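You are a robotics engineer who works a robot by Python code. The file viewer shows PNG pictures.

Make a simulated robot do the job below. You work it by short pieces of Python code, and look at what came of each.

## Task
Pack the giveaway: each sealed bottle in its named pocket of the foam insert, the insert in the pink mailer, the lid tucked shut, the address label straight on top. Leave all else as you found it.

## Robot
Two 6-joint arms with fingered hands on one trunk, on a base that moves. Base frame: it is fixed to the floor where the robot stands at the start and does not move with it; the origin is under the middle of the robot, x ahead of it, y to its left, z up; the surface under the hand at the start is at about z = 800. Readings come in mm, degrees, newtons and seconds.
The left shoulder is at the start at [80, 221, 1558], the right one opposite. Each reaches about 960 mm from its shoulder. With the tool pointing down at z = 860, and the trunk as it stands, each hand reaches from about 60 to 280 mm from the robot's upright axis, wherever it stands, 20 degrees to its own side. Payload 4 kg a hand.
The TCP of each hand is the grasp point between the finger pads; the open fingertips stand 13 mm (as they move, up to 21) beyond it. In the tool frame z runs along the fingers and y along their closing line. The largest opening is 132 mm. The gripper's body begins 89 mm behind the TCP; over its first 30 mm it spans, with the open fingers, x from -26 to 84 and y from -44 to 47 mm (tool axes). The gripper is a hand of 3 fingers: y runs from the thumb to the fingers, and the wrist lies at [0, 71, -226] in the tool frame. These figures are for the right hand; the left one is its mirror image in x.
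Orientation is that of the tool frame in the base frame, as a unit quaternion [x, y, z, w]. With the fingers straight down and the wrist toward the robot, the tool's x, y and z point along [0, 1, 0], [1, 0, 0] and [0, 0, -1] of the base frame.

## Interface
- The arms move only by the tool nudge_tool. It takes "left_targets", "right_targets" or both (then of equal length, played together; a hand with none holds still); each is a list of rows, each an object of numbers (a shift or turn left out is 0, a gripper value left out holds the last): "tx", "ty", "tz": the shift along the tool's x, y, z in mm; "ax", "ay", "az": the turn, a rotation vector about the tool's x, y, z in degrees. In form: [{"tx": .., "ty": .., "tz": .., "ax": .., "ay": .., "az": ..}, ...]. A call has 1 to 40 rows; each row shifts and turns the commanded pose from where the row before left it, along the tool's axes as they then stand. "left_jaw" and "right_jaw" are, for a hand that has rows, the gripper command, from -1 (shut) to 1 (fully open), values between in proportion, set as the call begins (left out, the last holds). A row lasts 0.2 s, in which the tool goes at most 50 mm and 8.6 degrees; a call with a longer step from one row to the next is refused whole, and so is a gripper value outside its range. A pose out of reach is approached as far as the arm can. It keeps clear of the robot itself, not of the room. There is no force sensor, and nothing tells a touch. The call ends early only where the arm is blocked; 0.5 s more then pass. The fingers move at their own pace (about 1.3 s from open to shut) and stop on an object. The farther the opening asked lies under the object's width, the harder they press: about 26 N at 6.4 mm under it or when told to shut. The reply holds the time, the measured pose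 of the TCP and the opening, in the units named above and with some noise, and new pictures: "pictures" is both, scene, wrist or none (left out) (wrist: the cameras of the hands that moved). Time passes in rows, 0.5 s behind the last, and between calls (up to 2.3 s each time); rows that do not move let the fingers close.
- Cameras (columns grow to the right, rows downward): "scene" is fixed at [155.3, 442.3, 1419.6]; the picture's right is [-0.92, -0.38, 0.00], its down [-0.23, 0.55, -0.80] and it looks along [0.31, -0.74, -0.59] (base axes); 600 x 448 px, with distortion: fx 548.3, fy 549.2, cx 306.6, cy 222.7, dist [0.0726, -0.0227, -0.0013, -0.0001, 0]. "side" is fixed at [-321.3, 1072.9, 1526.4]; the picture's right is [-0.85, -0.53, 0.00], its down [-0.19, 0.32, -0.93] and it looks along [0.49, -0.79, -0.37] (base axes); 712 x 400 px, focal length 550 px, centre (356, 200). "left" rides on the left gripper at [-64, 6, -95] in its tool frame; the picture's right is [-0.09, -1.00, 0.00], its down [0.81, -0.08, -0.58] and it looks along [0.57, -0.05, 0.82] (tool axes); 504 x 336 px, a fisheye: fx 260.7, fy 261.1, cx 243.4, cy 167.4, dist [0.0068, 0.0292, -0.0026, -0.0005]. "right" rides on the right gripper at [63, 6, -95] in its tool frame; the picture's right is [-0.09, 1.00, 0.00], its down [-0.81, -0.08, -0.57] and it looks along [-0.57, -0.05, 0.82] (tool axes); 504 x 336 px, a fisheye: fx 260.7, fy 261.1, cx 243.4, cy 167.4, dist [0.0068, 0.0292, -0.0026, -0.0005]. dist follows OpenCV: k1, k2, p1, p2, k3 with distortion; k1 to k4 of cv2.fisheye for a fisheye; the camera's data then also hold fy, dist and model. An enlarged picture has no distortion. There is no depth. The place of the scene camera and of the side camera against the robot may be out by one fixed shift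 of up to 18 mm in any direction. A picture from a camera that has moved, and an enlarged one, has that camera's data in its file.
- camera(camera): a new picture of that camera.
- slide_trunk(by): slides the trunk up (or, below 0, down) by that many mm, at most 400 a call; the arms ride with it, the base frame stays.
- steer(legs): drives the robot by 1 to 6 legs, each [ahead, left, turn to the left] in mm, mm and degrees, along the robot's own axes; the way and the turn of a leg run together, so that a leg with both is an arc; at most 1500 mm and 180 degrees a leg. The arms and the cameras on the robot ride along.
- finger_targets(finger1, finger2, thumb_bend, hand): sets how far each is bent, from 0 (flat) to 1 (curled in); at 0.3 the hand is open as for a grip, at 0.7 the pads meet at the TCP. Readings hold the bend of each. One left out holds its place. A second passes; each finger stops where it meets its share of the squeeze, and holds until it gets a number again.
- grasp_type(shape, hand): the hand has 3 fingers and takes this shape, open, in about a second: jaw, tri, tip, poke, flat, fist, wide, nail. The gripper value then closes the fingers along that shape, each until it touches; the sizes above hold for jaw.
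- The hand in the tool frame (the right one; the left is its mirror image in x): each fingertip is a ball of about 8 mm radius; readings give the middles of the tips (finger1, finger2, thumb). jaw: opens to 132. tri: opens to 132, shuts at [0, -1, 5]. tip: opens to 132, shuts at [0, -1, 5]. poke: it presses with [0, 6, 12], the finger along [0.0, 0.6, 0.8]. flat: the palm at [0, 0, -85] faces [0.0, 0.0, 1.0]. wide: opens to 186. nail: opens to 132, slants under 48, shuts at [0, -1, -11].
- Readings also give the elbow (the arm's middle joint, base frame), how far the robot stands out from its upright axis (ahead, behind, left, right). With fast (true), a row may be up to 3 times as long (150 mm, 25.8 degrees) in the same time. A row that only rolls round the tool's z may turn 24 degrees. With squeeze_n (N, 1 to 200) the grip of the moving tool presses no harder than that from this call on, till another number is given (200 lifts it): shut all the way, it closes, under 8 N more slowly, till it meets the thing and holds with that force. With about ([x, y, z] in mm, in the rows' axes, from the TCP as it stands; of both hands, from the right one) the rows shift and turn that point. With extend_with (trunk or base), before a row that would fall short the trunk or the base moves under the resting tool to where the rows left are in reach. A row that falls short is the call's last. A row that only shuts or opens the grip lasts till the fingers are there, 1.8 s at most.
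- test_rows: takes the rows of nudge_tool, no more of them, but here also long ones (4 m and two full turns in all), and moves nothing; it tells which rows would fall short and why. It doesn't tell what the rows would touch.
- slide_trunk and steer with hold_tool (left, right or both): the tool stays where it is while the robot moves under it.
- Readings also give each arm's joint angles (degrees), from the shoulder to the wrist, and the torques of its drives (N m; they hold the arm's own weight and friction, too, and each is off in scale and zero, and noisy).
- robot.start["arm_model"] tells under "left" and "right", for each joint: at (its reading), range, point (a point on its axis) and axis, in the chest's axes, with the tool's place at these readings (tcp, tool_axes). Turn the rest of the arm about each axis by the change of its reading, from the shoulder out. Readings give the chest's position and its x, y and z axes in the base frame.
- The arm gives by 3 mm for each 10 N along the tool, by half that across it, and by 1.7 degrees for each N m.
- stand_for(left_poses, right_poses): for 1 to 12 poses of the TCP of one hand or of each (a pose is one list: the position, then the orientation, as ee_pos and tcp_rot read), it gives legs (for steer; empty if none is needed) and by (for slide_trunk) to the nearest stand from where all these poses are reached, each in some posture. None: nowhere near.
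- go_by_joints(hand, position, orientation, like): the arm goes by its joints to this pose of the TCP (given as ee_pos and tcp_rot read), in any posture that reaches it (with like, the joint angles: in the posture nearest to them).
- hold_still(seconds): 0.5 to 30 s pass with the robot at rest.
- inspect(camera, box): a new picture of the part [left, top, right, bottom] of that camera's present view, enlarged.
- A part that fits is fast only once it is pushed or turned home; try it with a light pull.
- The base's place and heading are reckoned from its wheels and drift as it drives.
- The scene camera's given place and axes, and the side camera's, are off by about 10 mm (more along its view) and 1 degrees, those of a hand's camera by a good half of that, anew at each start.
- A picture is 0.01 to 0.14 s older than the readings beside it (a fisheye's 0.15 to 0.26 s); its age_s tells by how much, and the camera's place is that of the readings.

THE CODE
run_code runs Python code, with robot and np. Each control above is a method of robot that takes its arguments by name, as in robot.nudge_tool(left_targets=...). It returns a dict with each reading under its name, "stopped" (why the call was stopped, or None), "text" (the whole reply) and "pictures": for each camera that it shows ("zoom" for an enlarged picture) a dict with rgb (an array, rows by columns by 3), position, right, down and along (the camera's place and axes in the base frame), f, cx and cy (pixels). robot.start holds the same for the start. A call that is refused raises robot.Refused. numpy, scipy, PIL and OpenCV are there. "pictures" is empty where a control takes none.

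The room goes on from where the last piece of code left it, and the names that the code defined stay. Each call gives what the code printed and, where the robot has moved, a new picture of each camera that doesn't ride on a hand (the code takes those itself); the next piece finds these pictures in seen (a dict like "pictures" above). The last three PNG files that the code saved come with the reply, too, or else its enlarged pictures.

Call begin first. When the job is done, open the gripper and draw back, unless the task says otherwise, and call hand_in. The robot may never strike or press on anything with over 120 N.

Request:
begin()

```text
The code runs in /workdir/runs/start0.
time_s: 0.0
left_ee_pos: [584.4, 92.5, 943.7]
left_tcp_rot: [0.707, 0.707, -0.001, -0.001]
left_grip_width: 131.8
left_shape: jaw
left_bend: [0.3, 0.3, 0.3]
left_fingertips: [[-11.9, 73.9, 4.8], [12.1, 74.4, 5.4], [-0.3, -74.8, 4.5]]
left_joint angles: [-12.7, 38.1, 0.0, 38.6, 9.0, -115.5, 13.7]
left_joint torques: [-1.17, 18.95, 0.05, 6.88, 0.16, -0.4, -0.02]
left_elbow: [337.4, 164.1, 1287.9]
right_ee_pos: [600.8, -221.4, 941.8]
right_tcp_rot: [0.708, 0.707, -0.001, -0.001]
right_grip_width: 131.9
right_shape: jaw
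right_bend: [0.3, 0.3, 0.3]
right_fingertips: [[11.7, 73.8, 4.8], [-12.0, 73.9, 5.5], [-0.4, -74.7, 4.7]]
right_joint angles: [0.0, 38.8, 0.0, 37.3, 0.0, -115.9, 0.0]
right_joint torques: [0.82, 19.28, 0.32, 6.42, -0.1, -0.35, -0.14]
right_elbow: [343.8, -222.8, 1290.3]
trunk travel left (down, up): [-811.0, 29.0]
robot x, y, heading: [-6.8, -1.3, -0.1]
stands out: [726.0, 290.0, 306.0, 293.0]
chest position: [6.3, -0.9, 1558.2]
chest axes: [[1.0, 0.0, -0.0035], [0.0, 1.0, 0.0004], [0.0035, -0.0004, 1.0]]
at 0 s; pictures: scene, side
```

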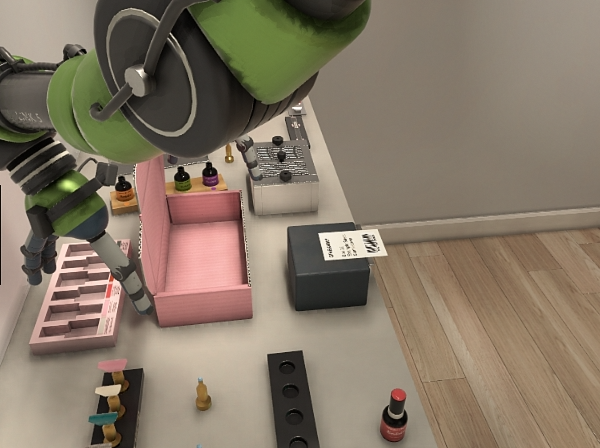

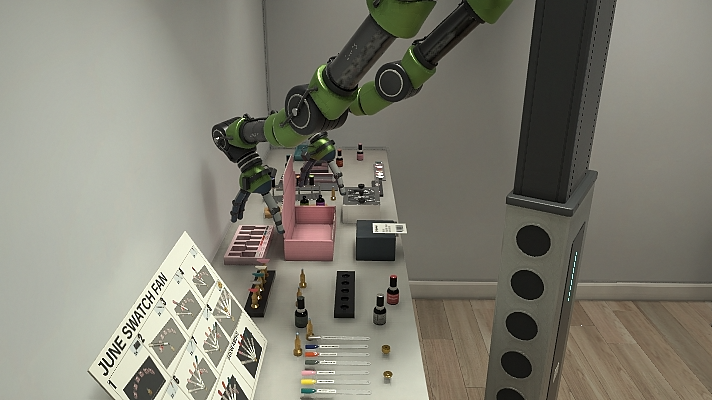

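```python
from PIL import Image
import os, json
print(robot.start.keys())
print(robot.start['arm_model'])
def save(p,name,scale=1):
    im=Image.fromarray(p['rgb'])
    if scale!=1: im=im.resize((int(im.width*scale),int(im.height*scale)),Image.LANCZOS)
    im.save(name)
for c in ['left','right']:
    r=robot.camera(camera=c)
    p=r['pictures'][c]
    print({k:v for k,v in p.items() if k!='rgb'})
    save(p,c+'.png',2)
r=robot.inspect(camera='scene',box=[0,130,400,400])
save(r['pictures']['zoom'],'z.png')
print({k:v for k,v in r['pictures']['zoom'].items() if k!='rgb'}, r['pictures']['zoom']['rgb'].shape)
```

```text
dict_keys(['stopped', 'text', 'time_s', 'left_ee_pos', 'left_tcp_rot', 'left_grip_width', 'left_shape', 'left_bend', 'left_fingertips', 'left_joint angles', 'left_joint torques', 'left_elbow', 'right_ee_pos', 'right_tcp_rot', 'right_grip_width', 'right_shape', 'right_bend', 'right_fingertips', 'right_joint angles', 'right_joint torques', 'right_elbow', 'trunk travel left (down, up)', 'robot x, y, heading', 'stands out', 'chest position', 'chest axes', 'pictures', 'arm_model'])
{'left': {'at': [-12.68, 38.08, 0.0, 38.56, 8.96, -115.54, 13.68], 'range': [[-107.0, 107.0], [-66.0, 124.0], [0.0, 0.0], [2.0, 147.0], [-164.0, 164.0], [-115.0, 115.0], [-172.0, 172.0]], 'point': [[74.1, 221.4, 103.9], [74.5, 221.4, 0.3], [142.5, 206.1, -88.0], [330.2, 164.0, -270.5], [425.8, 142.5, -332.4], [646.7, 92.8, -385.3], [602.0, 92.8, -439.2]], 'axis': [[-0.0035, 0.0004, 1.0], [-0.2195, -0.9756, -0.0004], [0.0, 0.0, 0.0], [-0.2195, -0.9756, -0.0004], [-0.95, 0.2137, 0.2276], [-0.1823, -0.9715, 0.1512], [0.6383, 0.0001, 0.7698]], 'slides': [False, False, False, False, False, False, False], 'tcp': [577.3, 92.8, -611.4], 'tool_axes': [[0.0002, 1.0, -0.0003], [1.0, -0.0002, 0.0058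], [0.0058, -0.0003, -1.0]]}, 'right': {'at': [0.0, 38.77, 0.0, 37.29, 0.0, -115.93, 0.0], 'range': [[-107.0, 107.0], [-66.0, 124.0], [0.0, 0.0], [2.0, 147.0], [-164.0, 164.0], [-115.0, 115.0], [-172.0, 172.0]], 'point': [[74.1, -220.2, 104.1], [74.5, -220.3, 0.5], [145.3, -220.3, -87.0], [339.9, -220.4, -267.2], [437.2, -220.4, -330.0], [663.1, -220.4, -385.2], [618.4, -220.5, -439.1]], 'axis': [[0.0035, -0.0004, -1.0], [-0.0001, -1.0, 0.0004], [0.0, 0.0, 0.0], [-0.0001, -1.0, 0.0004], [0.9714, -0.0001, -0.2375], [0.0, -1.0, 0.0004], [-0.6383, -0.0003, -0.7698]], 'slides': [False, False, False, False, False, False, False], 'tcp': [593.7, -220.5, -611.3], 'tool_axes': [[0.0, 1.0, -0.0004], [1.0, 0.0, 0.0059], [0.0059, -0.0004, -1.0]]}}
{'position': array([ 589.7,   29.3, 1037.6]), 'right': array([-9.957e-01, -9.260e-02,  6.000e-04]), 'down': array([-0.0754,  0.814 ,  0.5759]), 'along': array([-0.0539,  0.5734, -0.8175]), 'f': 260.7, 'cx': 243.4, 'cy': 167.4, 'fy': 261.1, 'dist': array([ 0.0068,  0.0292, -0.0026, -0.0005]), 'model': 'fisheye', 'age_s': 0.249}
{'position': array([ 606.3, -158.2, 1037.1]), 'right': array([ 9.957e-01, -9.260e-02, -7.000e-04]), 'down': array([-0.0753, -0.8145,  0.5753]), 'along': array([-0.0539, -0.5727, -0.818 ]), 'f': 260.7, 'cx': 243.4, 'cy': 167.4, 'fy': 261.1, 'dist': array([ 0.0068,  0.0292, -0.0026, -0.0005]), 'model': 'fisheye', 'age_s': 0.202}
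{'position': array([ 155.3,  442.3, 1419.6]), 'right': array([-0.9233, -0.384 ,  0.    ]), 'down': array([-0.228 ,  0.5483, -0.8046]), 'along': array([ 0.309 , -0.7429, -0.5938]), 'f': 835.7, 'cx': 457.9, 'cy': 159.6, 'age_s': 0.042} (447, 600, 3)
at 0 s; pictures: left.png, right.png, z.png
```

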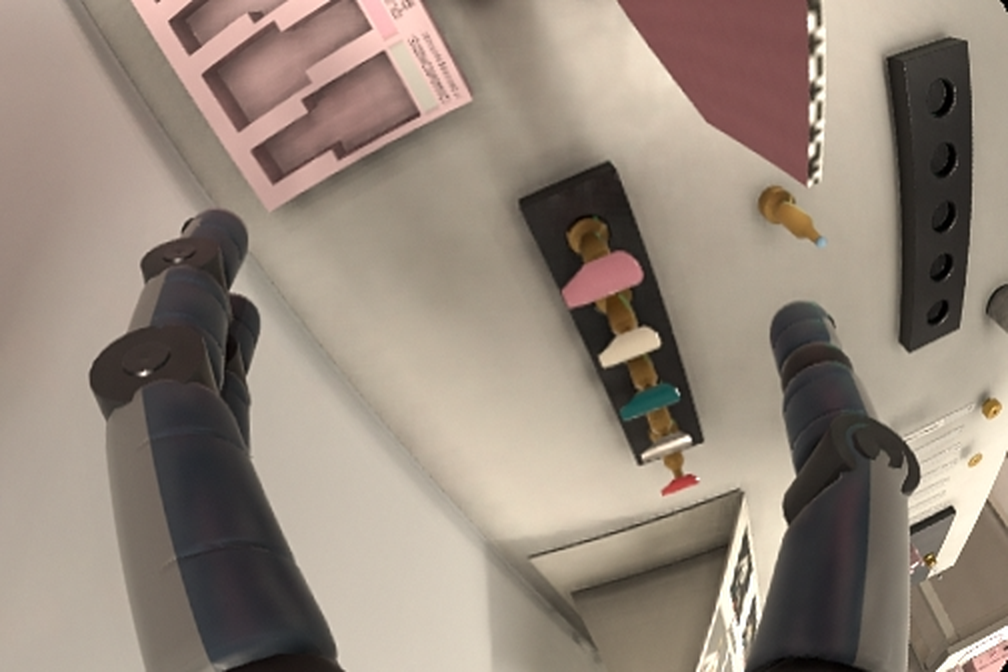

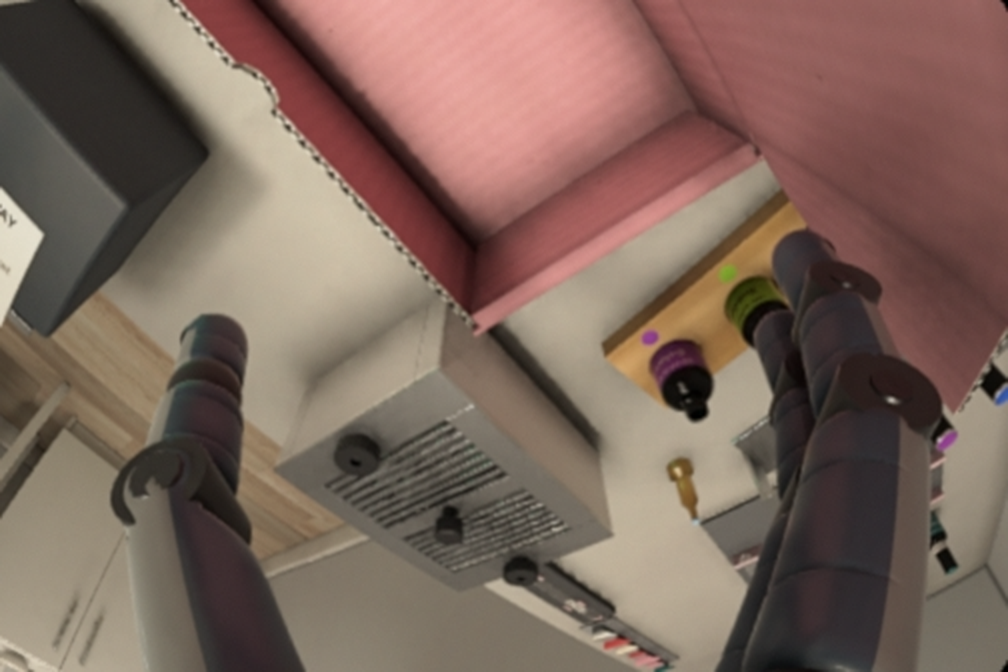

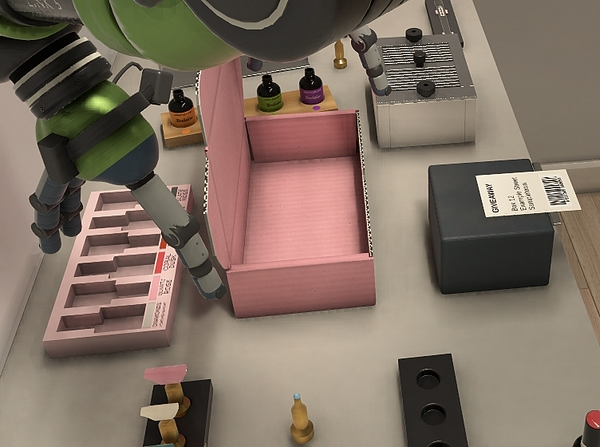

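```python
def zoom(cam,box,name,scale=1.6):
    r=robot.inspect(camera=cam,box=box)
    p=r['pictures']['zoom']
    save(p,name,scale)
    return p
p1=zoom('scene',[20,220,180,360],'z1.png')
p2=zoom('side',[210,130,430,280],'z2.png')
p3=zoom('scene',[270,200,400,320],'z3.png')
```

```text
at 0 s; pictures: z1.png, z2.png, z3.png
```

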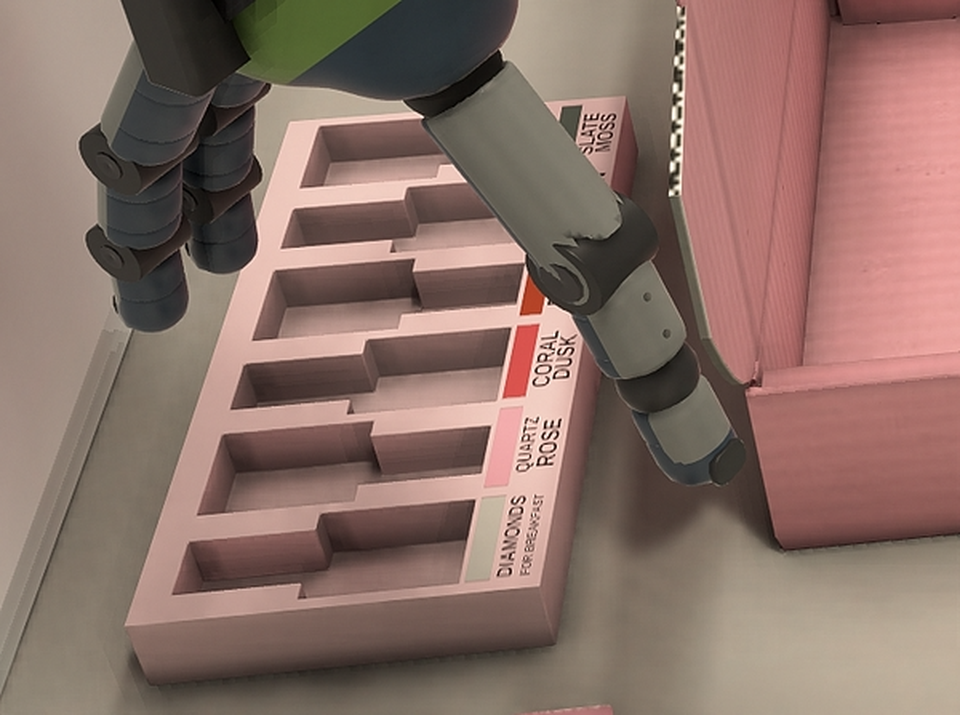

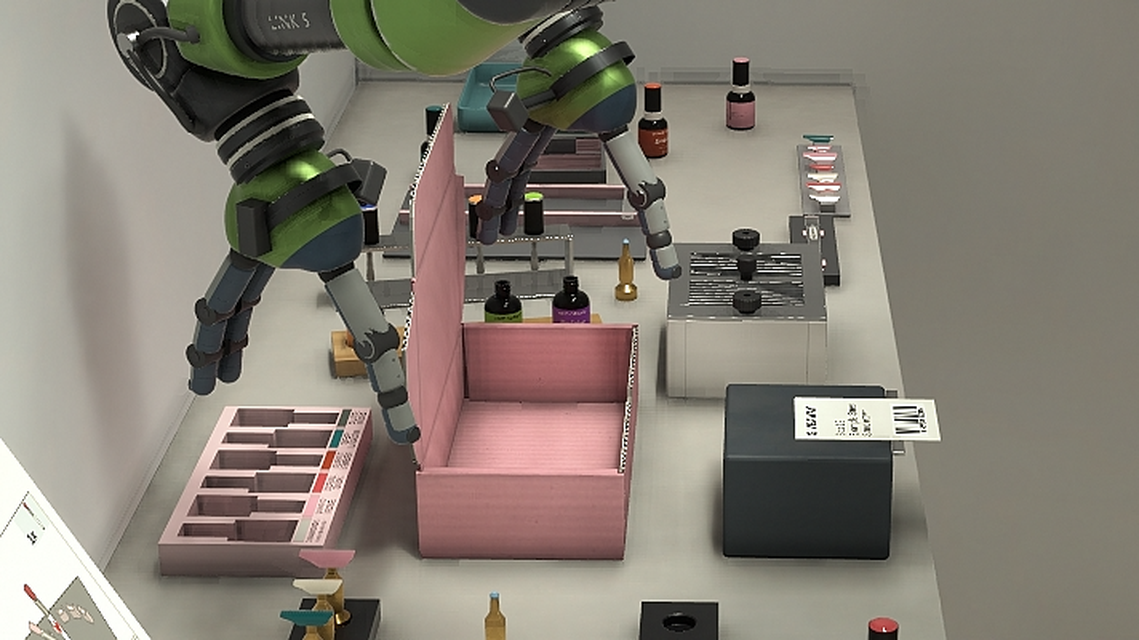

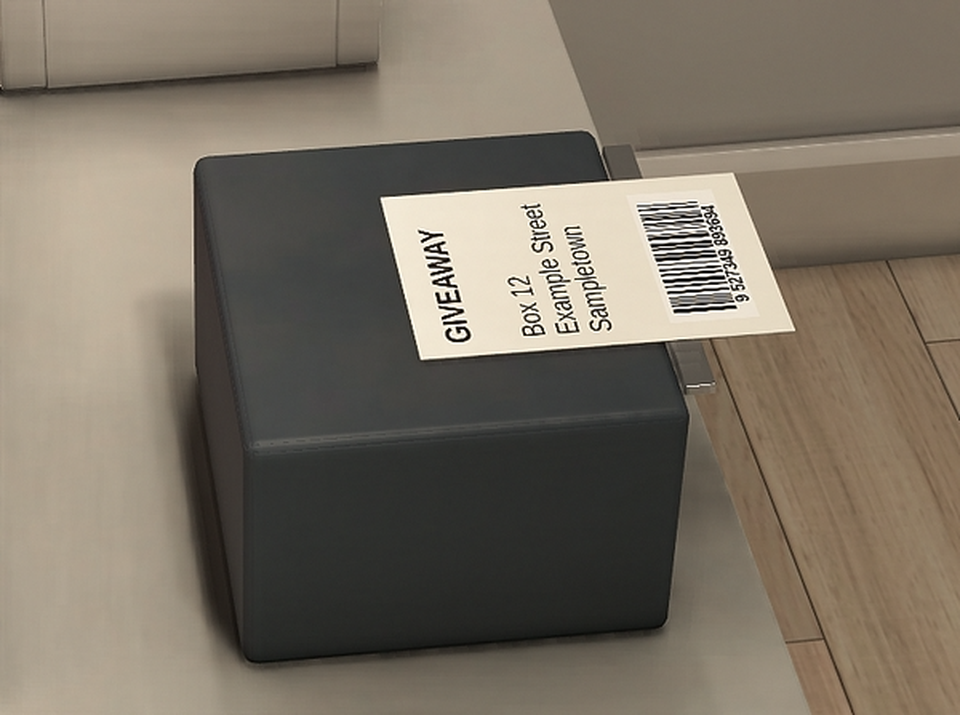

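```python
p1=zoom('side',[270,260,430,350],'z1.png')
p2=zoom('side',[280,135,400,205],'z2.png')
p3=zoom('side',[80,220,300,400],'z3.png')
```

```text
at 0 s; pictures: z1.png, z2.png, z3.png
```

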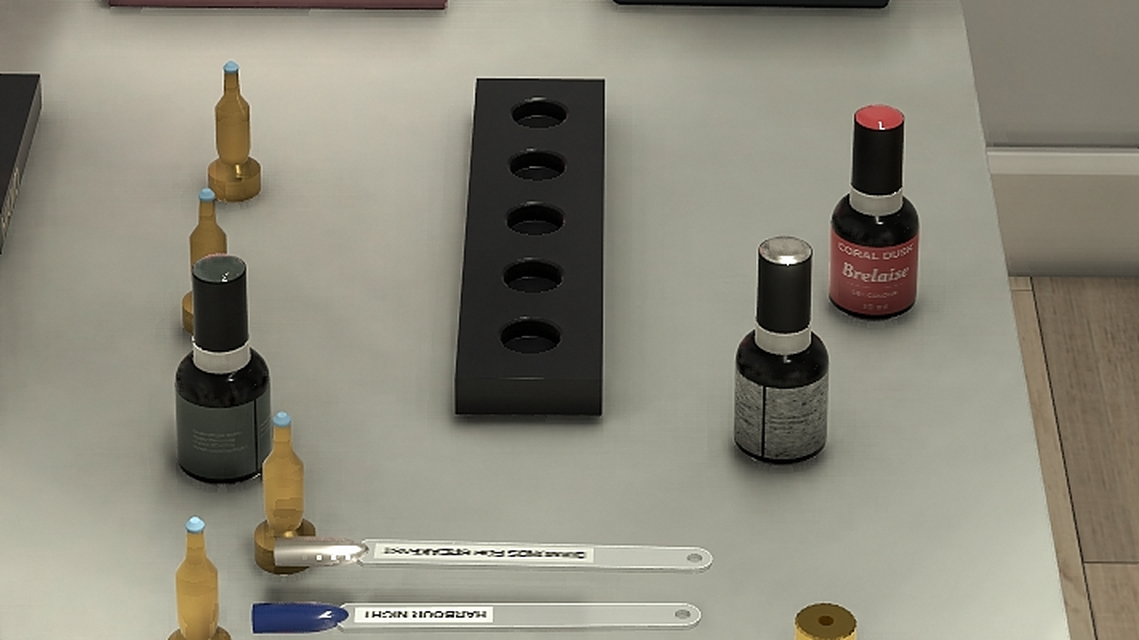

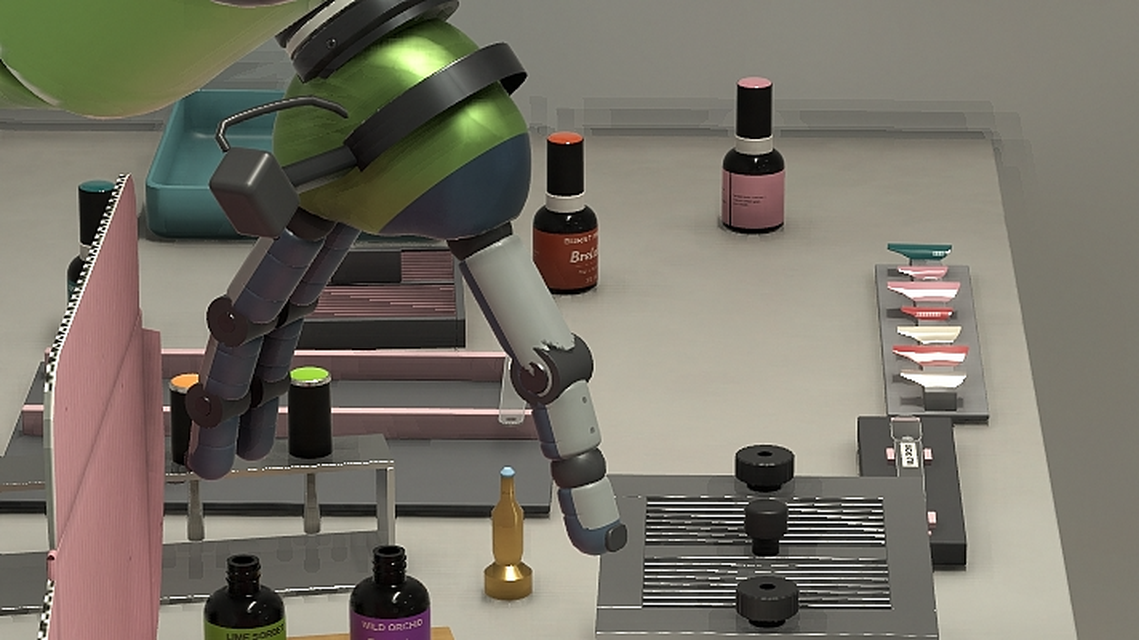

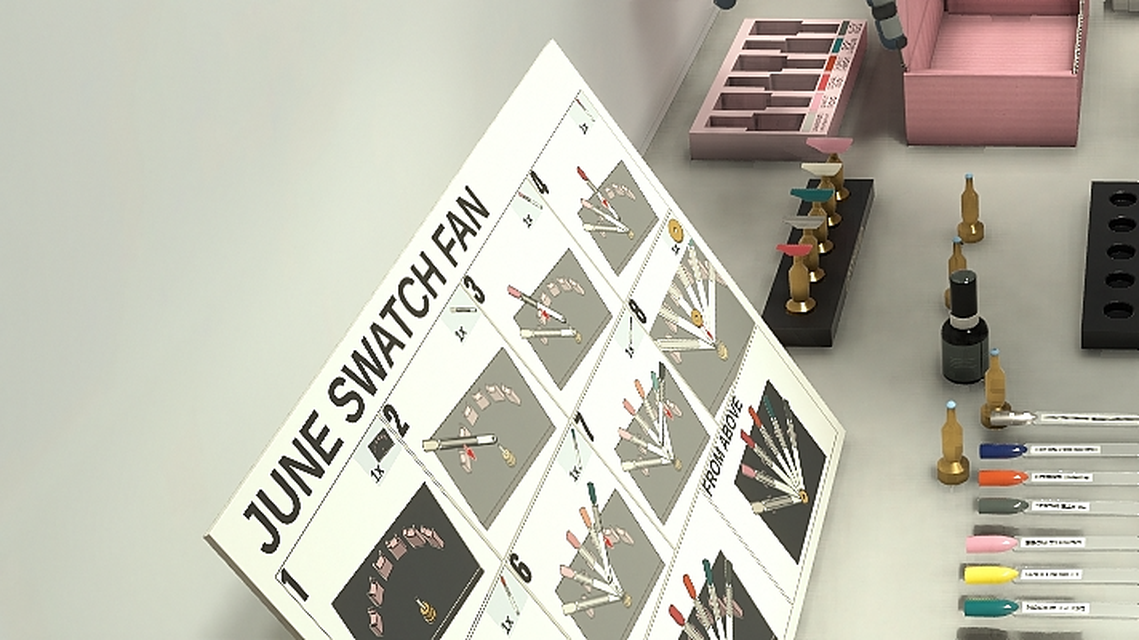

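```python
import cv2
from scipy.spatial.transform import Rotation as Rot
from scipy.optimize import least_squares
np.set_printoptions(precision=1,suppress=True,linewidth=150)
def ray(p,u,v):
    f=p['f']; fy=p.get('fy',f)
    K=np.array([[f,0,p['cx']],[0,fy,p['cy']],[0,0,1.]])
    if p.get('model')=='fisheye':
        xd=(u-p['cx'])/f; yd=(v-p['cy'])/fy; td=np.hypot(xd,yd); k=p['dist']; t=td
        for i in range(20):
            g=t*(1+k[0]*t**2+k[1]*t**4+k[2]*t**6+k[3]*t**8)-td
            dg=1+3*k[0]*t**2+5*k[1]*t**4+7*k[2]*t**6+9*k[3]*t**8
            t-=g/dg
        s=np.sin(t)/max(td,1e-9)
        d=np.array([xd*s,yd*s,np.cos(t)])
    elif p.get('dist') is not None:
        x,y=cv2.undistortPoints(np.array([[[u,v]]],float),K,np.array(p['dist']))[0,0]; d=np.array([x,y,1])
    else:
        d=np.array([(u-p['cx'])/f,(v-p['cy'])/fy,1])
    w=d[0]*np.array(p['right'])+d[1]*np.array(p['down'])+d[2]*np.array(p['along'])
    return np.array(p['position'],float),w/np.linalg.norm(w)
def proj(p,X):
    X=np.array(X,float)-p['position']; c=np.array([X@p['right'],X@p['down'],X@p['along']])
    f=p['f']; fy=p.get('fy',f)
    if p.get('model')=='fisheye':
        r=np.hypot(c[0],c[1]); t=np.arctan2(r,c[2]); k=p['dist']
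        td=t*(1+k[0]*t**2+k[1]*t**4+k[2]*t**6+k[3]*t**8)
        x,y=c[0]/max(r,1e-9)*td,c[1]/max(r,1e-9)*td
    else:
        x,y=c[0]/c[2],c[1]/c[2]
        if p.get('dist') is not None:
            k1,k2,p1,p2,k3=p['dist']; r2=x*x+y*y; s=1+k1*r2+k2*r2*r2+k3*r2**3
            x,y=x*s+2*p1*x*y+p2*(r2+2*x*x), y*s+p1*(r2+2*y*y)+2*p2*x*y
    return np.array([p['cx']+f*x,p['cy']+fy*y])
def onz(p,u,v,z):
    o,d=ray(p,u,v); return o+d*(z-o[2])/d[2]
def tri(rays):
    A=np.zeros((3,3));b=np.zeros(3)
    for o,d in rays:
        M=np.eye(3)-np.outer(d,d);A+=M;b+=M@o
    X=np.linalg.solve(A,b)
    return X,[float(np.round(np.linalg.norm(np.cross(X-o,d)),1)) for o,d in rays]
SC=robot.start['pictures']['scene']; SD=robot.start['pictures']['side']
print({k:v for k,v in SD.items() if k!='rgb'})
pts={'box near-front bottom':((252,318),(333,260)),'box near-back bottom':((159,327),(285,259)),'box near-front top':((251,287),(333,240)),
'foam near-back top':((30,344),(224,257)),'foam near-front top':((114,334),(267,257)),'coral top':((398,395),(393,277)),'printer near-front bottom':((368,305),(395,260)),'label near front':((387,256),(407,232))}
for k,(a,b) in pts.items():
    print(k,tri([ray(SC,*a),ray(SD,*b)]))
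for k,(u,v) in {'coral':(393,303),'silver':(380,323),'slate':(301,325),'orange':(340,166),'pink':(359,160),'tab edge far':(385,149),'tab edge near':(428,398),'wall far':(268,149)}.items():
    print(k,onz(SD,u,v,800))
```

```text
{'position': array([-321.3, 1072.9, 1526.4]), 'right': array([-0.9, -0.5,  0. ]), 'down': array([-0.2,  0.3, -0.9]), 'along': array([ 0.5, -0.8, -0.4]), 'f': 549.5, 'cx': 356.0, 'cy': 200.0, 'age_s': 0.021}
box near-front bottom (array([471.5, -88.5, 780.1]), [1.5, 1.5])
box near-back bottom (array([593.6, -17.8, 781.1]), [0.9, 0.9])
box near-front top (array([472.5, -93.3, 841.9]), [2.4, 2.4])
foam near-back top (array([726.9,  92.7, 801.7]), [3.9, 3.9])
foam near-front top (array([625.1,  31.8, 802.7]), [7.2, 7.2])
coral top (array([215.2,  23.6, 857.7]), [4.8, 4.8])
printer near-front bottom (array([ 310. , -171.6,  790.4]), [6.0, 6.0])
label near front (array([ 295.6, -210.8,  866.4]), [5.2, 5.2])
coral [204.   50.7 800. ]
silver [189.7 140.5 800. ]
slate [338.6 241.6 800. ]
orange [ 895.3 -769.9  800. ]
pink [ 870.6 -883.3  800. ]
tab edge far [  855.7 -1090.8   800. ]
tab edge near [ -6.  305.1 800. ]
wall far [1318.3 -805.2  800. ]
at 0 s; pictures: none, as the robot has not moved
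```

```python
AM=robot.start['arm_model']
ST={k:v for k,v in robot.start.items()}
def upd(r):
    for k,v in r.items():
        if k not in('pictures',): ST[k]=v
    return r
def rodr(a,t):
    a=np.array(a,float); n=np.linalg.norm(a)
    if n<1e-6: return np.eye(3)
    a=a/n; K=np.array([[0,-a[2],a[1]],[a[2],0,-a[0]],[-a[1],a[0],0]]); t=np.radians(t)
    return np.eye(3)+np.sin(t)*K+(1-np.cos(t))*K@K
def fk_c(h,q):
    m=AM[h]; R=np.eye(3); t=np.zeros(3); pts=[]
    for i in range(7):
        p=np.array(m['point'][i]); pts.append(R@p+t)
        Ri=rodr(m['axis'][i],q[i]-m['at'][i])
        t=R@(p-Ri@p)+t; R=R@Ri
    return R@np.array(m['tcp'])+t, R@np.array(m['tool_axes']).T, pts
def chest():
    return np.array(ST['chest position'],float),np.array(ST['chest axes'],float).T
def fk(h,q,ch=None):
    c,C=ch if ch is not None else chest()
    p,R,pts=fk_c(h,q)
    return c+C@p,C@R,[c+C@x for x in pts]
IDX=[0,1,3,4,5,6]
def ik(h,P,R,q0,ch=None):
    lo=np.array(AM[h]['range'])[IDX,0]; hi=np.array(AM[h]['range'])[IDX,1]
    def f(x):
        q=np.zeros(7); q[IDX]=x
        p,Rr,_=fk(h,q,ch)
        return np.r_[p-P,300*Rot.from_matrix(R.T@Rr).as_rotvec()]
    x0=np.clip(np.array(q0,float)[IDX],lo+.01,hi-.01)
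    s=least_squares(f,x0,bounds=(lo,hi),max_nfev=60)
    q=np.zeros(7); q[IDX]=s.x
    return q,float(np.linalg.norm(s.fun))
def pose(h):
    return np.array(ST[h+'_ee_pos'],float),Rot.from_quat(ST[h+'_tcp_rot']).as_matrix()
for h in ['left','right']:
    p,R,pts=fk(h,ST[h+'_joint angles']); print(p,pose(h)[0]); print(np.array(pts))
    for dz in [50,100,150]:
        print(dz,ik(h,p+[0,0,dz],R,ST[h+'_joint angles']))
r=robot.test_rows(right_targets=[{'tz':-100}]); print(r['text'])
```

```text
[582.   91.7 945.1] [584.4  92.5 943.7]
[[  80.8  220.5 1661.9]
 [  80.8  220.5 1558.3]
 [ 148.5  205.2 1469.8]
 [ 335.6  163.1 1286.7]
 [ 431.1  141.6 1224.6]
 [ 651.8   91.8 1171.1]
 [ 607.    91.8 1117.3]]
50 (array([ -12.8,   47.6,    0. ,   25.9,    9. , -115. ,   13.6]), 32.75767806989872)
100 (array([ -12.7,   63.1,    0. ,    2. ,    8.5, -110.2,   12.4]), 52.08040175418804)
150 (array([ -12.7,   66.8,    0. ,    2. ,    8.8, -115. ,   13.2]), 68.25297035889854)
[ 598.4 -221.2  945. ] [ 600.8 -221.4  941.8]
[[  80.8 -221.1 1662. ]
 [  80.8 -221.2 1558.4]
 [ 151.3 -221.2 1470.6]
 [ 345.4 -221.2 1289.9]
 [ 442.5 -221.2 1226.8]
 [ 668.3 -221.1 1171. ]
 [ 623.5 -221.2 1117.2]]
50 (array([   0. ,   49. ,    0. ,   23.3,   -0. , -115. ,   -0. ]), 32.284126747533186)
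100 (array([   0. ,   63.2,    0. ,    2. ,   -0. , -111. ,   -0. ]), 50.551979708107936)
150 (array([   0. ,   66.7,    0. ,    2. ,   -0. , -115. ,   -0. ]), 67.25017869666534)
right hand would fall short: row 1 (row 1: joint 5 at its end (1 is at the shoulder); short by 100.0 mm and 0.0 degrees; no clear posture reaches the last pose from here; with extend_with the robot looks for a place from which the rows are in reach)
right fingertips at the last pose, as now bent (base frame): [[672.0, -209.0, 1039.0], [672.0, -233.0, 1039.0], [523.0, -221.0, 1040.0]]
at 0 s; pictures: scene, side
```

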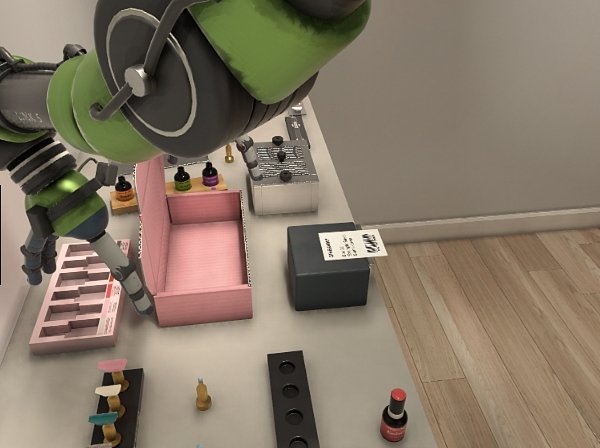

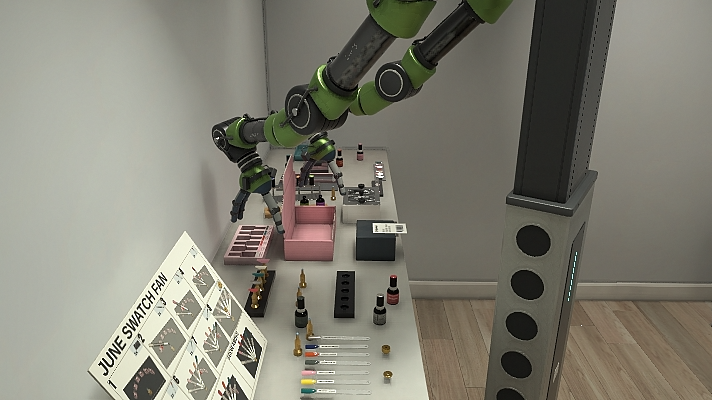

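```python
r=upd(robot.steer(legs=[[-170,0,0]])); print(r['text'])
```

```text
time_s: 2.0
left_ee_pos: [413.7, 90.3, 943.8]
left_tcp_rot: [0.708, 0.706, 0.0, 0.0]
left_grip_width: 131.8
left_shape: jaw
left_bend: [0.3, 0.3, 0.3]
left_fingertips: [[-11.9, 73.9, 4.8], [12.1, 74.4, 5.4], [-0.3, -74.8, 4.5]]
left_joint angles: [-12.7, 38.0, 0.0, 38.7, 9.0, -115.6, 13.7]
left_joint torques: [-0.55, 18.97, 0.12, 6.69, 0.06, -0.33, -0.06]
left_elbow: [167.4, 162.5, 1284.4]
right_ee_pos: [429.0, -222.9, 942.9]
right_tcp_rot: [0.708, 0.706, 0.0, 0.0]
right_grip_width: 131.9
right_shape: jaw
right_bend: [0.3, 0.3, 0.3]
right_fingertips: [[11.7, 73.8, 4.8], [-12.0, 73.9, 5.5], [-0.4, -74.7, 4.7]]
right_joint angles: [0.0, 38.8, 0.0, 37.2, 0.0, -115.9, 0.0]
right_joint torques: [0.76, 19.66, 0.08, 6.8, -0.09, -0.36, -0.08]
right_elbow: [177.1, -222.2, 1287.7]
trunk travel left (down, up): [-811.0, 29.0]
robot x, y, heading: [-171.2, 0.1, -0.2]
stands out: [724.0, 290.0, 306.0, 293.0]
chest position: [-165.3, -0.1, 1558.7]
chest axes: [[1.0, -0.0023, -0.0015], [0.0023, 1.0, 0.0004], [0.0015, -0.0004, 1.0]]
at 2 s; pictures: scene, side
```

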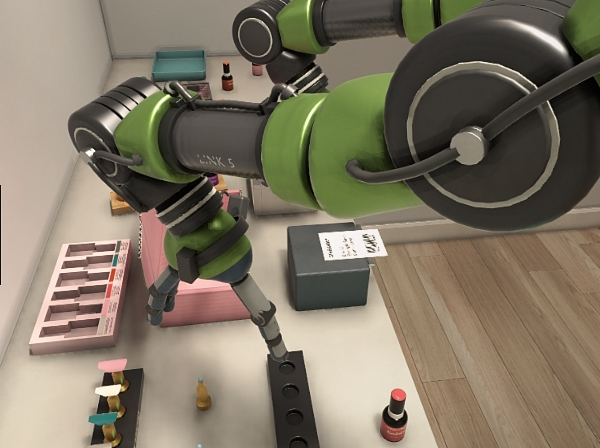

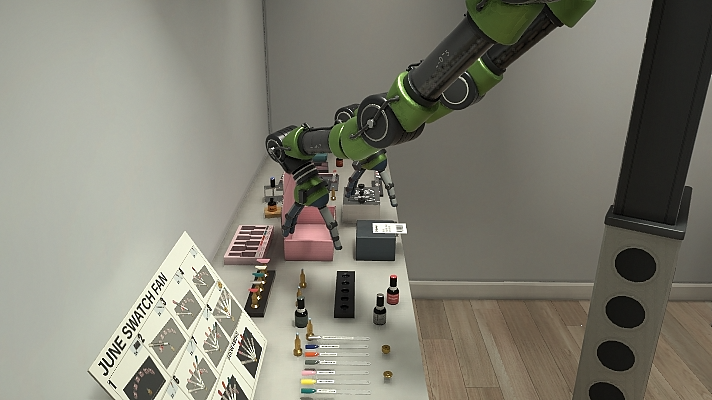

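```python
def Rz(a): return rodr([0,0,1],a)
def Rx(a): return rodr([1,0,0],a)
def Ry(a): return rodr([0,1,0],a)
R0=np.array([[0,1,0],[1,0,0],[0,0,-1.]])
CMD={}
def sync(h=None):
    for hh in ([h] if h else ['left','right']): CMD[hh]=pose(hh)
sync()
def interp(a,b,n):
    (P0,Ra),(P1,Rb)=a,b
    rv=Rot.from_matrix(Ra.T@Rb).as_rotvec()
    return [(P0+(P1-P0)*i/n,Ra@Rot.from_rotvec(rv*i/n).as_matrix()) for i in range(1,n+1)]
def nsteps(a,b,step,astep):
    return max(1,int(np.ceil(max(np.linalg.norm(b[0]-a[0])/step,np.degrees(Rot.from_matrix(a[1].T@b[1]).magnitude())/astep))))
def torows(a,ps):
    rows=[]
    for b in ps:
        t=a[1].T@(b[0]-a[0]); rv=np.degrees(Rot.from_matrix(a[1].T@b[1]).as_rotvec())
        rows.append(dict(tx=float(t[0]),ty=float(t[1]),tz=float(t[2]),ax=float(rv[0]),ay=float(rv[1]),az=float(rv[2]))); a=b
    return rows
def path(h,wps,step=30,astep=7):
    a=CMD[h]; ps=[]
    for b in wps:
        b=(np.array(b[0],float),a[1] if b[1] is None else b[1])
        ps+=interp(a,b,nsteps(a,b,step,astep)); a=b
    return ps
def checkpath(h,ps,q=None,ch=None,verbose=True):
    q=np.array(ST[h+'_joint angles'] if q is None else q,float); worst=0; jump=0
    for P,R in ps:
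        q2,e=ik(h,P,R,q,ch); worst=max(worst,e); jump=max(jump,np.abs(q2-q).max()); q=q2
    if verbose: print(h,'ik worst %.1f jump %.1f'%(worst,jump),'q',q)
    return worst,q
ch0=(np.array([0,0,1558.]),np.eye(3))
for h,sg in [('right',1),('left',-1)]:
    for yaw in [90,-90,135,-135]:
        q=np.array(ST[h+'_joint angles'])
        for y in np.linspace(0,yaw,5)[1:]:
            q,e=ik(h,np.array([600,-220*sg,945]),Rz(y*sg)@R0,q,ch0)
        print(h,yaw*sg,q,round(e,1))
        q1,e=ik(h,np.array([500,-220*sg,1100]),Rz(yaw*sg)@R0,q,ch0); print('   high',q1,round(e,1))
        q1,e=ik(h,np.array([720,-120*sg,820]),Rz(yaw*sg)@R0,q,(np.array([0,0,1400.]),np.eye(3))); print('   far low trunk 1400',q1,round(e,1))
r=robot.camera(camera='right'); print(r.keys())
```

```text
right 90 [ -7.7  24.7   0.   60.8 -39.5 -91.6 -81.3] 0.0
   high [  -9.1   10.5    0.   106.6  -44.8 -115.  -102. ] 9.4
   far low trunk 1400 [-14.7  55.7   0.   12.1 -38.9 -79.2 -63.7] 28.6
right -90 [  7.6  24.6   0.   60.9  39.6 -91.6  81.4] 0.0
   high [   9.1   10.5    0.   106.7   44.8 -115.   102.2] 9.1
   far low trunk 1400 [ -2.7  55.    0.   12.1  42.9 -69.8  76.3] 13.2
right 135 [  -6.1   15.2    0.    74.9  -33.   -66.4 -121.9] 0.0
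   high [  -7.7    3.8    0.   116.1  -30.7  -92.7 -136.4] 0.0
   far low trunk 1400 [ -14.2   44.1    0.    32.8  -39.3  -60.6 -105.9] 0.0
right -135 [  6.   15.1   0.   74.9  33.  -66.4 122. ] 0.0
   high [  7.5   3.8   0.  116.1  30.7 -92.6 136.6] 0.0
   far low trunk 1400 [ -4.9  38.6   0.   43.   31.1 -53.5 127.4] 0.0
left -90 [ -7.8  24.7   0.   60.8 -39.6 -91.7 -81.3] 0.0
   high [  -9.2   10.5    0.   106.6  -44.8 -115.  -102. ] 9.8
   far low trunk 1400 [-14.8  55.7   0.   12.1 -38.9 -79.3 -63.6] 28.7
left 90 [  7.5  24.6   0.   60.9  39.6 -91.6  81.5] 0.0
   high [   8.9   10.5    0.   106.7   44.8 -115.   102.2] 8.8
   far low trunk 1400 [ -2.8  55.1   0.   12.1  42.9 -69.8  76.4] 13.3
left -135 [  -6.2   15.2    0.    74.9  -33.1  -66.5 -121.8] 0.0
   high [  -7.8    3.8    0.   116.1  -30.8  -92.8 -136.4] 0.0
   far low trunk 1400 [ -14.3   44.2    0.    32.7  -39.3  -60.6 -105.9] 0.0
left 135 [  5.9  15.1   0.   75.   32.9 -66.3 122.1] 0.0
   high [  7.4   3.8   0.  116.1  30.6 -92.6 136.7] 0.0
   far low trunk 1400 [ -4.9  38.6   0.   43.   31.  -53.4 127.5] 0.0
dict_keys(['stopped', 'text', 'taken', 'pictures'])
at 2 s; pictures: none, as the robot has not moved
```

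```python
def run(L=None,Rr=None,**kw):
    # L,Rr: lists of poses
    n=max(len(L or []),len(Rr or []))
    if L: L=L+[L[-1]]*(n-len(L))
    if Rr: Rr=Rr+[Rr[-1]]*(n-len(Rr))
    r=None
    for i in range(0,n,40):
        a=dict(kw)
        if L: a['left_targets']=torows(CMD['left'],L[i:i+40])
        if Rr: a['right_targets']=torows(CMD['right'],Rr[i:i+40])
        r=upd(robot.nudge_tool(**a))
        if L: CMD['left']=L[i:i+40][-1]
        if Rr: CMD['right']=Rr[i:i+40][-1]
        if r['stopped']:
            print('STOPPED',r['stopped']); 
            if L: sync('left')
            if Rr: sync('right')
            break
    return r
def err(h):
    p,R=pose(h); return p-CMD[h][0], np.degrees(Rot.from_matrix(R@CMD[h][1].T).as_rotvec())
def rep(h):
    e=err(h); print(h,'pos',pose(h)[0],'err',e[0],e[1],'w',ST[h+'_grip_width'],'q',ST[h+'_joint angles'])
def move(h,*wps,step=30,astep=7,check=True,jaw=None,**kw):
    ps=path(h,wps,step,astep)
    if check:
        w,q=checkpath(h,ps,verbose=False)
        if w>3: raise Exception('IK fails %.1f %s'%(w,q))
    if jaw is not None: kw[h+'_jaw']=jaw
    r=run(L=ps,**kw) if h=='left' else run(Rr=ps,**kw)
    rep(h); return r
bx=ST['robot x, y, heading'][0]
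pr=path('right',[(CMD['right'][0]+[-20,0,10],Rz(-70)@R0),(np.array([bx+520,-260,1060]),Rz(-90)@R0),(np.array([bx+540,-260,1150]),Ry(-30)@Rz(-90)@R0)])
pl=path('left',[(CMD['left'][0]+[-20,0,10],Rz(70)@R0),(np.array([bx+520,160,1060]),Rz(90)@R0),(np.array([bx+540,200,1150]),Ry(-30)@Rz(90)@R0)])
print(checkpath('right',pr),checkpath('left',pl),len(pr),len(pl)); print(pr[-1][1])
print(robot.test_rows(left_targets=torows(CMD['left'],pl))['text'])
print(robot.test_rows(right_targets=torows(CMD['right'],pr))['text'])
```

```text
right ik worst 2.0 jump 8.6 q [  17.5    3.1    0.   120.6   48.4 -103.2   81.9]
left ik worst 0.0 jump 8.0 q [  8.3   1.    0.  123.   44.2 -97.7  87.6]
(2.0170541698107027, array([  17.5,    3.1,    0. ,  120.6,   48.4, -103.2,   81.9])) (4.793085752949228e-12, array([  8.3,   1. ,   0. , 123. ,  44.2, -97.7,  87.6])) 20 21
[[ 0.9  0.   0.5]
 [ 0.  -1.   0. ]
 [ 0.5  0.  -0.9]]
every row is in reach
left fingertips at the last pose, as now bent (base frame): [[382.0, 275.0, 1152.0], [361.0, 275.0, 1140.0], [371.0, 126.0, 1146.0]]
right hand would fall short: row 2, 14, 15 (row 2: joint 5 at its end (1 is at the shoulder); short by 4.0 mm and 7.0 degrees; another posture of the arm reaches the last pose; with extend_with the robot looks for a place from which the rows are in reach)
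right fingertips at the last pose, as now bent (base frame): [[382.0, -334.0, 1153.0], [362.0, -334.0, 1141.0], [371.0, -185.0, 1147.0]]
at 2 s; pictures: scene, side
```

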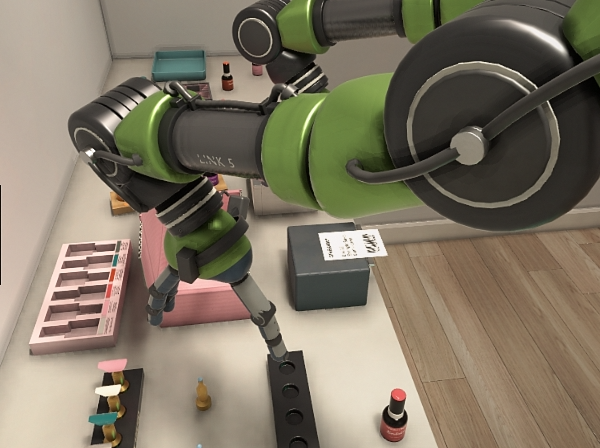

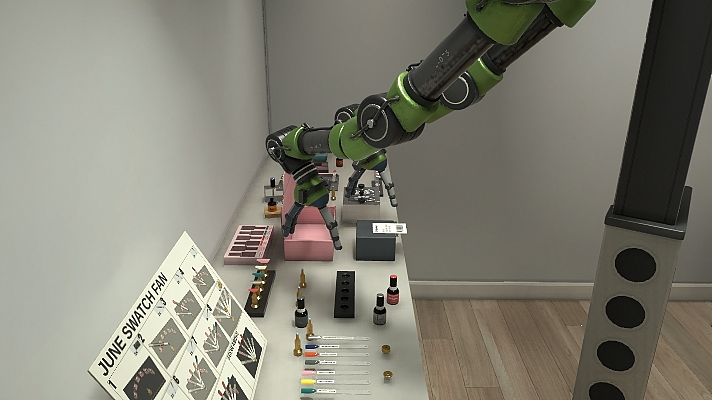

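```python
pr=path('right',[(CMD['right'][0]+[-15,0,0],Ry(-5)@R0),(CMD['right'][0]+[-30,0,10],Ry(-8)@Rz(-70)@R0),(np.array([bx+540,-240,1040]),Ry(-18)@Rz(-90)@R0),(np.array([bx+540,-220,1150]),Ry(-30)@Rz(-90)@R0)])
pl=path('left',[(CMD['left'][0]+[-15,0,0],Ry(-5)@R0),(CMD['left'][0]+[-30,0,10],Ry(-8)@Rz(70)@R0),(np.array([bx+540,160,1040]),Ry(-18)@Rz(90)@R0),(np.array([bx+540,220,1150]),Ry(-30)@Rz(90)@R0)])
a=checkpath('right',pr);b=checkpath('left',pl)
if a[0]<1 and b[0]<1:
    r=run(pl,pr); rep('left'); rep('right'); print(r['text'])
```

```text
right ik worst 11.6 jump 10.8 q [ 11.3   1.7   0.  122.3  45.7 -99.6  85.6]
left ik worst 8.0 jump 11.2 q [ 11.5   1.5   0.  122.4  45.7 -99.5  85.7]
at 2 s; pictures: none, as the robot has not moved
```

```python
q=np.array(ST['right_joint angles'])
for P,R in pr[:6]:
    q,e=ik('right',P,R,q); print(q,round(e,1))
print(robot.test_rows(left_targets=torows(CMD['left'],pl))['text'])
print(robot.test_rows(right_targets=torows(CMD['right'],pr))['text'])
```

```text
[   0.1   32.     0.    48.    -0.2 -115.    -0.3] 10.6
[   1.    31.4    0.    49.1    4.  -115.     5.6] 11.6
[   1.8   30.3    0.    51.1    8.1 -115.    11.6] 11.6
[   2.6   28.9    0.    53.7   12.2 -115.    17.7] 10.3
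[   3.4   27.3    0.    56.9   16.1 -115.    23.8] 7.4
[   4.3   25.6    0.    60.3   20.  -115.    29.9] 2.8
left hand would fall short: row 1 (row 1: joint 5 at its end (1 is at the shoulder); short by 14.0 mm and 4.0 degrees; another posture of the arm reaches the last pose; with extend_with the robot looks for a place from which the rows are in reach)
left fingertips at the last pose, as now bent (base frame): [[382.0, 295.0, 1152.0], [361.0, 295.0, 1140.0], [371.0, 146.0, 1147.0]]
right hand would fall short: row 1, 3 (row 1: joint 5 at its end (1 is at the shoulder); short by 15.0 mm and 5.0 degrees; another posture of the arm reaches the last pose; with extend_with the robot looks for a place from which the rows are in reach)
right fingertips at the last pose, as now bent (base frame): [[382.0, -294.0, 1153.0], [361.0, -294.0, 1141.0], [371.0, -145.0, 1147.0]]
at 2 s; pictures: scene, side
```

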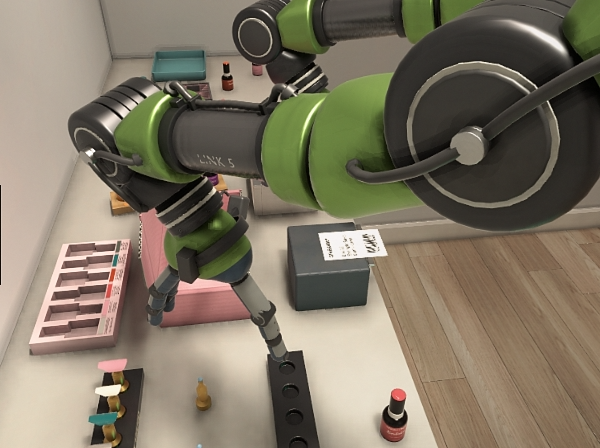

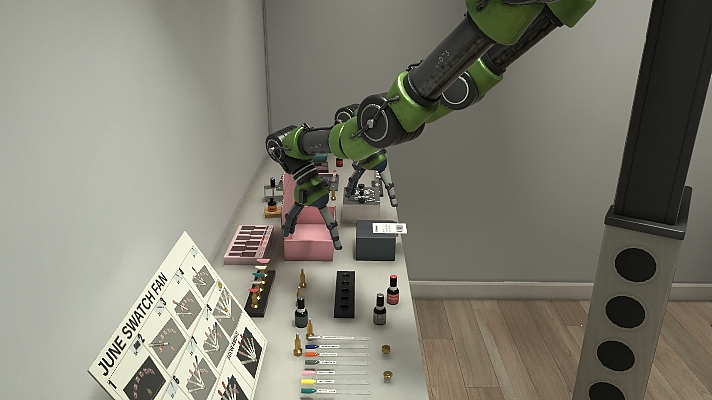

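```python
pr=path('right',[(CMD['right'][0]+[20,0,0],Ry(-5)@R0),(CMD['right'][0]+[-10,0,10],Ry(-8)@Rz(-70)@R0),(np.array([bx+540,-240,1040]),Ry(-18)@Rz(-90)@R0),(np.array([bx+540,-220,1150]),Ry(-30)@Rz(-90)@R0)])
pl=path('left',[(CMD['left'][0]+[20,0,0],Ry(-5)@R0),(CMD['left'][0]+[-10,0,10],Ry(-8)@Rz(70)@R0),(np.array([bx+540,160,1040]),Ry(-18)@Rz(90)@R0),(np.array([bx+540,220,1150]),Ry(-30)@Rz(90)@R0)])
a=checkpath('right',pr);b=checkpath('left',pl)
if a[0]<2 and b[0]<2:
    r=run(pl,pr); rep('left'); rep('right'); print(r['text'])
```

```text
right ik worst 0.0 jump 10.3 q [ 11.3   1.7   0.  122.3  45.7 -99.6  85.6]
left ik worst 0.0 jump 9.6 q [ 11.5   1.5   0.  122.4  45.7 -99.5  85.7]
left pos [ 369.1  220.  1150. ] err [0.3 0.  0. ] [ 0.2  0.2 -0.2] w 131.8 q [11.8, 1.3, 0.0, 123.2, 45.8, -100.3, 85.9]
right pos [ 370.1 -220.4 1149.6] err [ 1.3 -0.4 -0.4] [0.2 0.2 0.1] w 131.9 q [11.4, 1.5, 0.0, 123.0, 46.0, -99.9, 86.2]
time_s: 7.3
left_ee_pos: [369.1, 220.0, 1150.0]
left_tcp_rot: [0.002, 0.966, 0.001, 0.257]
left_grip_width: 131.8
left_shape: jaw
left_bend: [0.3, 0.3, 0.3]
left_fingertips: [[-11.9, 73.9, 4.8], [12.1, 74.4, 5.4], [-0.3, -74.8, 4.5]]
left_joint angles: [11.8, 1.3, 0.0, 123.2, 45.8, -100.3, 85.9]
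left_joint torques: [-0.85, 8.1, 0.12, 7.59, 0.58, 0.5, -0.07]
left_elbow: [-44.0, 231.9, 1182.5]
right_ee_pos: [370.1, -220.4, 1149.6]
right_tcp_rot: [0.967, 0.0, 0.257, -0.002]
right_grip_width: 131.9
right_shape: jaw
right_bend: [0.3, 0.3, 0.3]
right_fingertips: [[11.7, 73.8, 4.8], [-12.0, 73.9, 5.5], [-0.4, -74.7, 4.7]]
right_joint angles: [11.4, 1.5, 0.0, 123.0, 46.0, -99.9, 86.2]
right_joint torques: [0.86, 9.38, 0.4, 6.96, 0.41, 0.54, -0.18]
right_elbow: [-41.7, -231.4, 1183.1]
left joints allow a turn about the tool's z of: [20.0, -80.0]
right joints allow a turn about the tool's z of: [80.0, -20.0]
trunk travel left (down, up): [-811.0, 29.0]
robot x, y, heading: [-170.9, 0.1, -0.2]
stands out: [563.0, 290.0, 350.0, 347.0]
chest position: [-164.8, -0.1, 1558.0]
chest axes: [[1.0, -0.0023, -0.0019], [0.0023, 1.0, 0.0], [0.0019, 0.0, 1.0]]
at 7 s; pictures: scene, side
```

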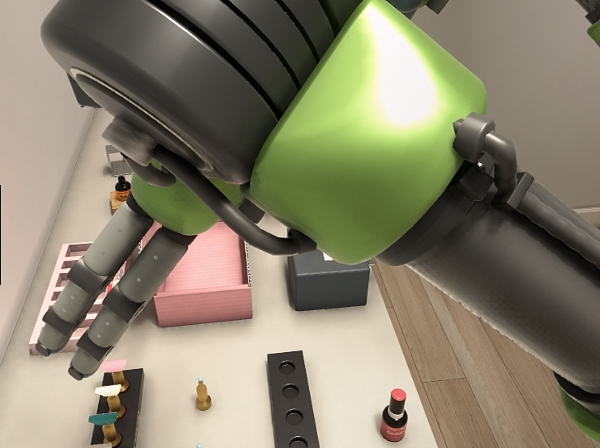

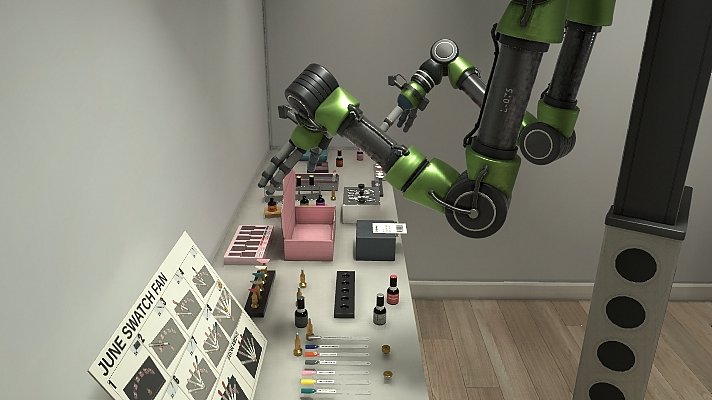

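```python
def steer(legs,**kw):
    r=upd(robot.steer(legs=legs,**kw)); sync(); print('base',ST['robot x, y, heading'],'stopped',r['stopped']); return r
def cam(c,name=None,scale=2):
    p=robot.camera(camera=c)['pictures'][c]
    if name: save(p,name,scale)
    return p
steer([[0,0,31.9]])
pL=cam('left','left.png'); pR=cam('right','right.png')
```

```text
base [-170.8, -4.6, 31.0] stopped None
at 9 s; pictures: scene, side, left.png, right.png
```

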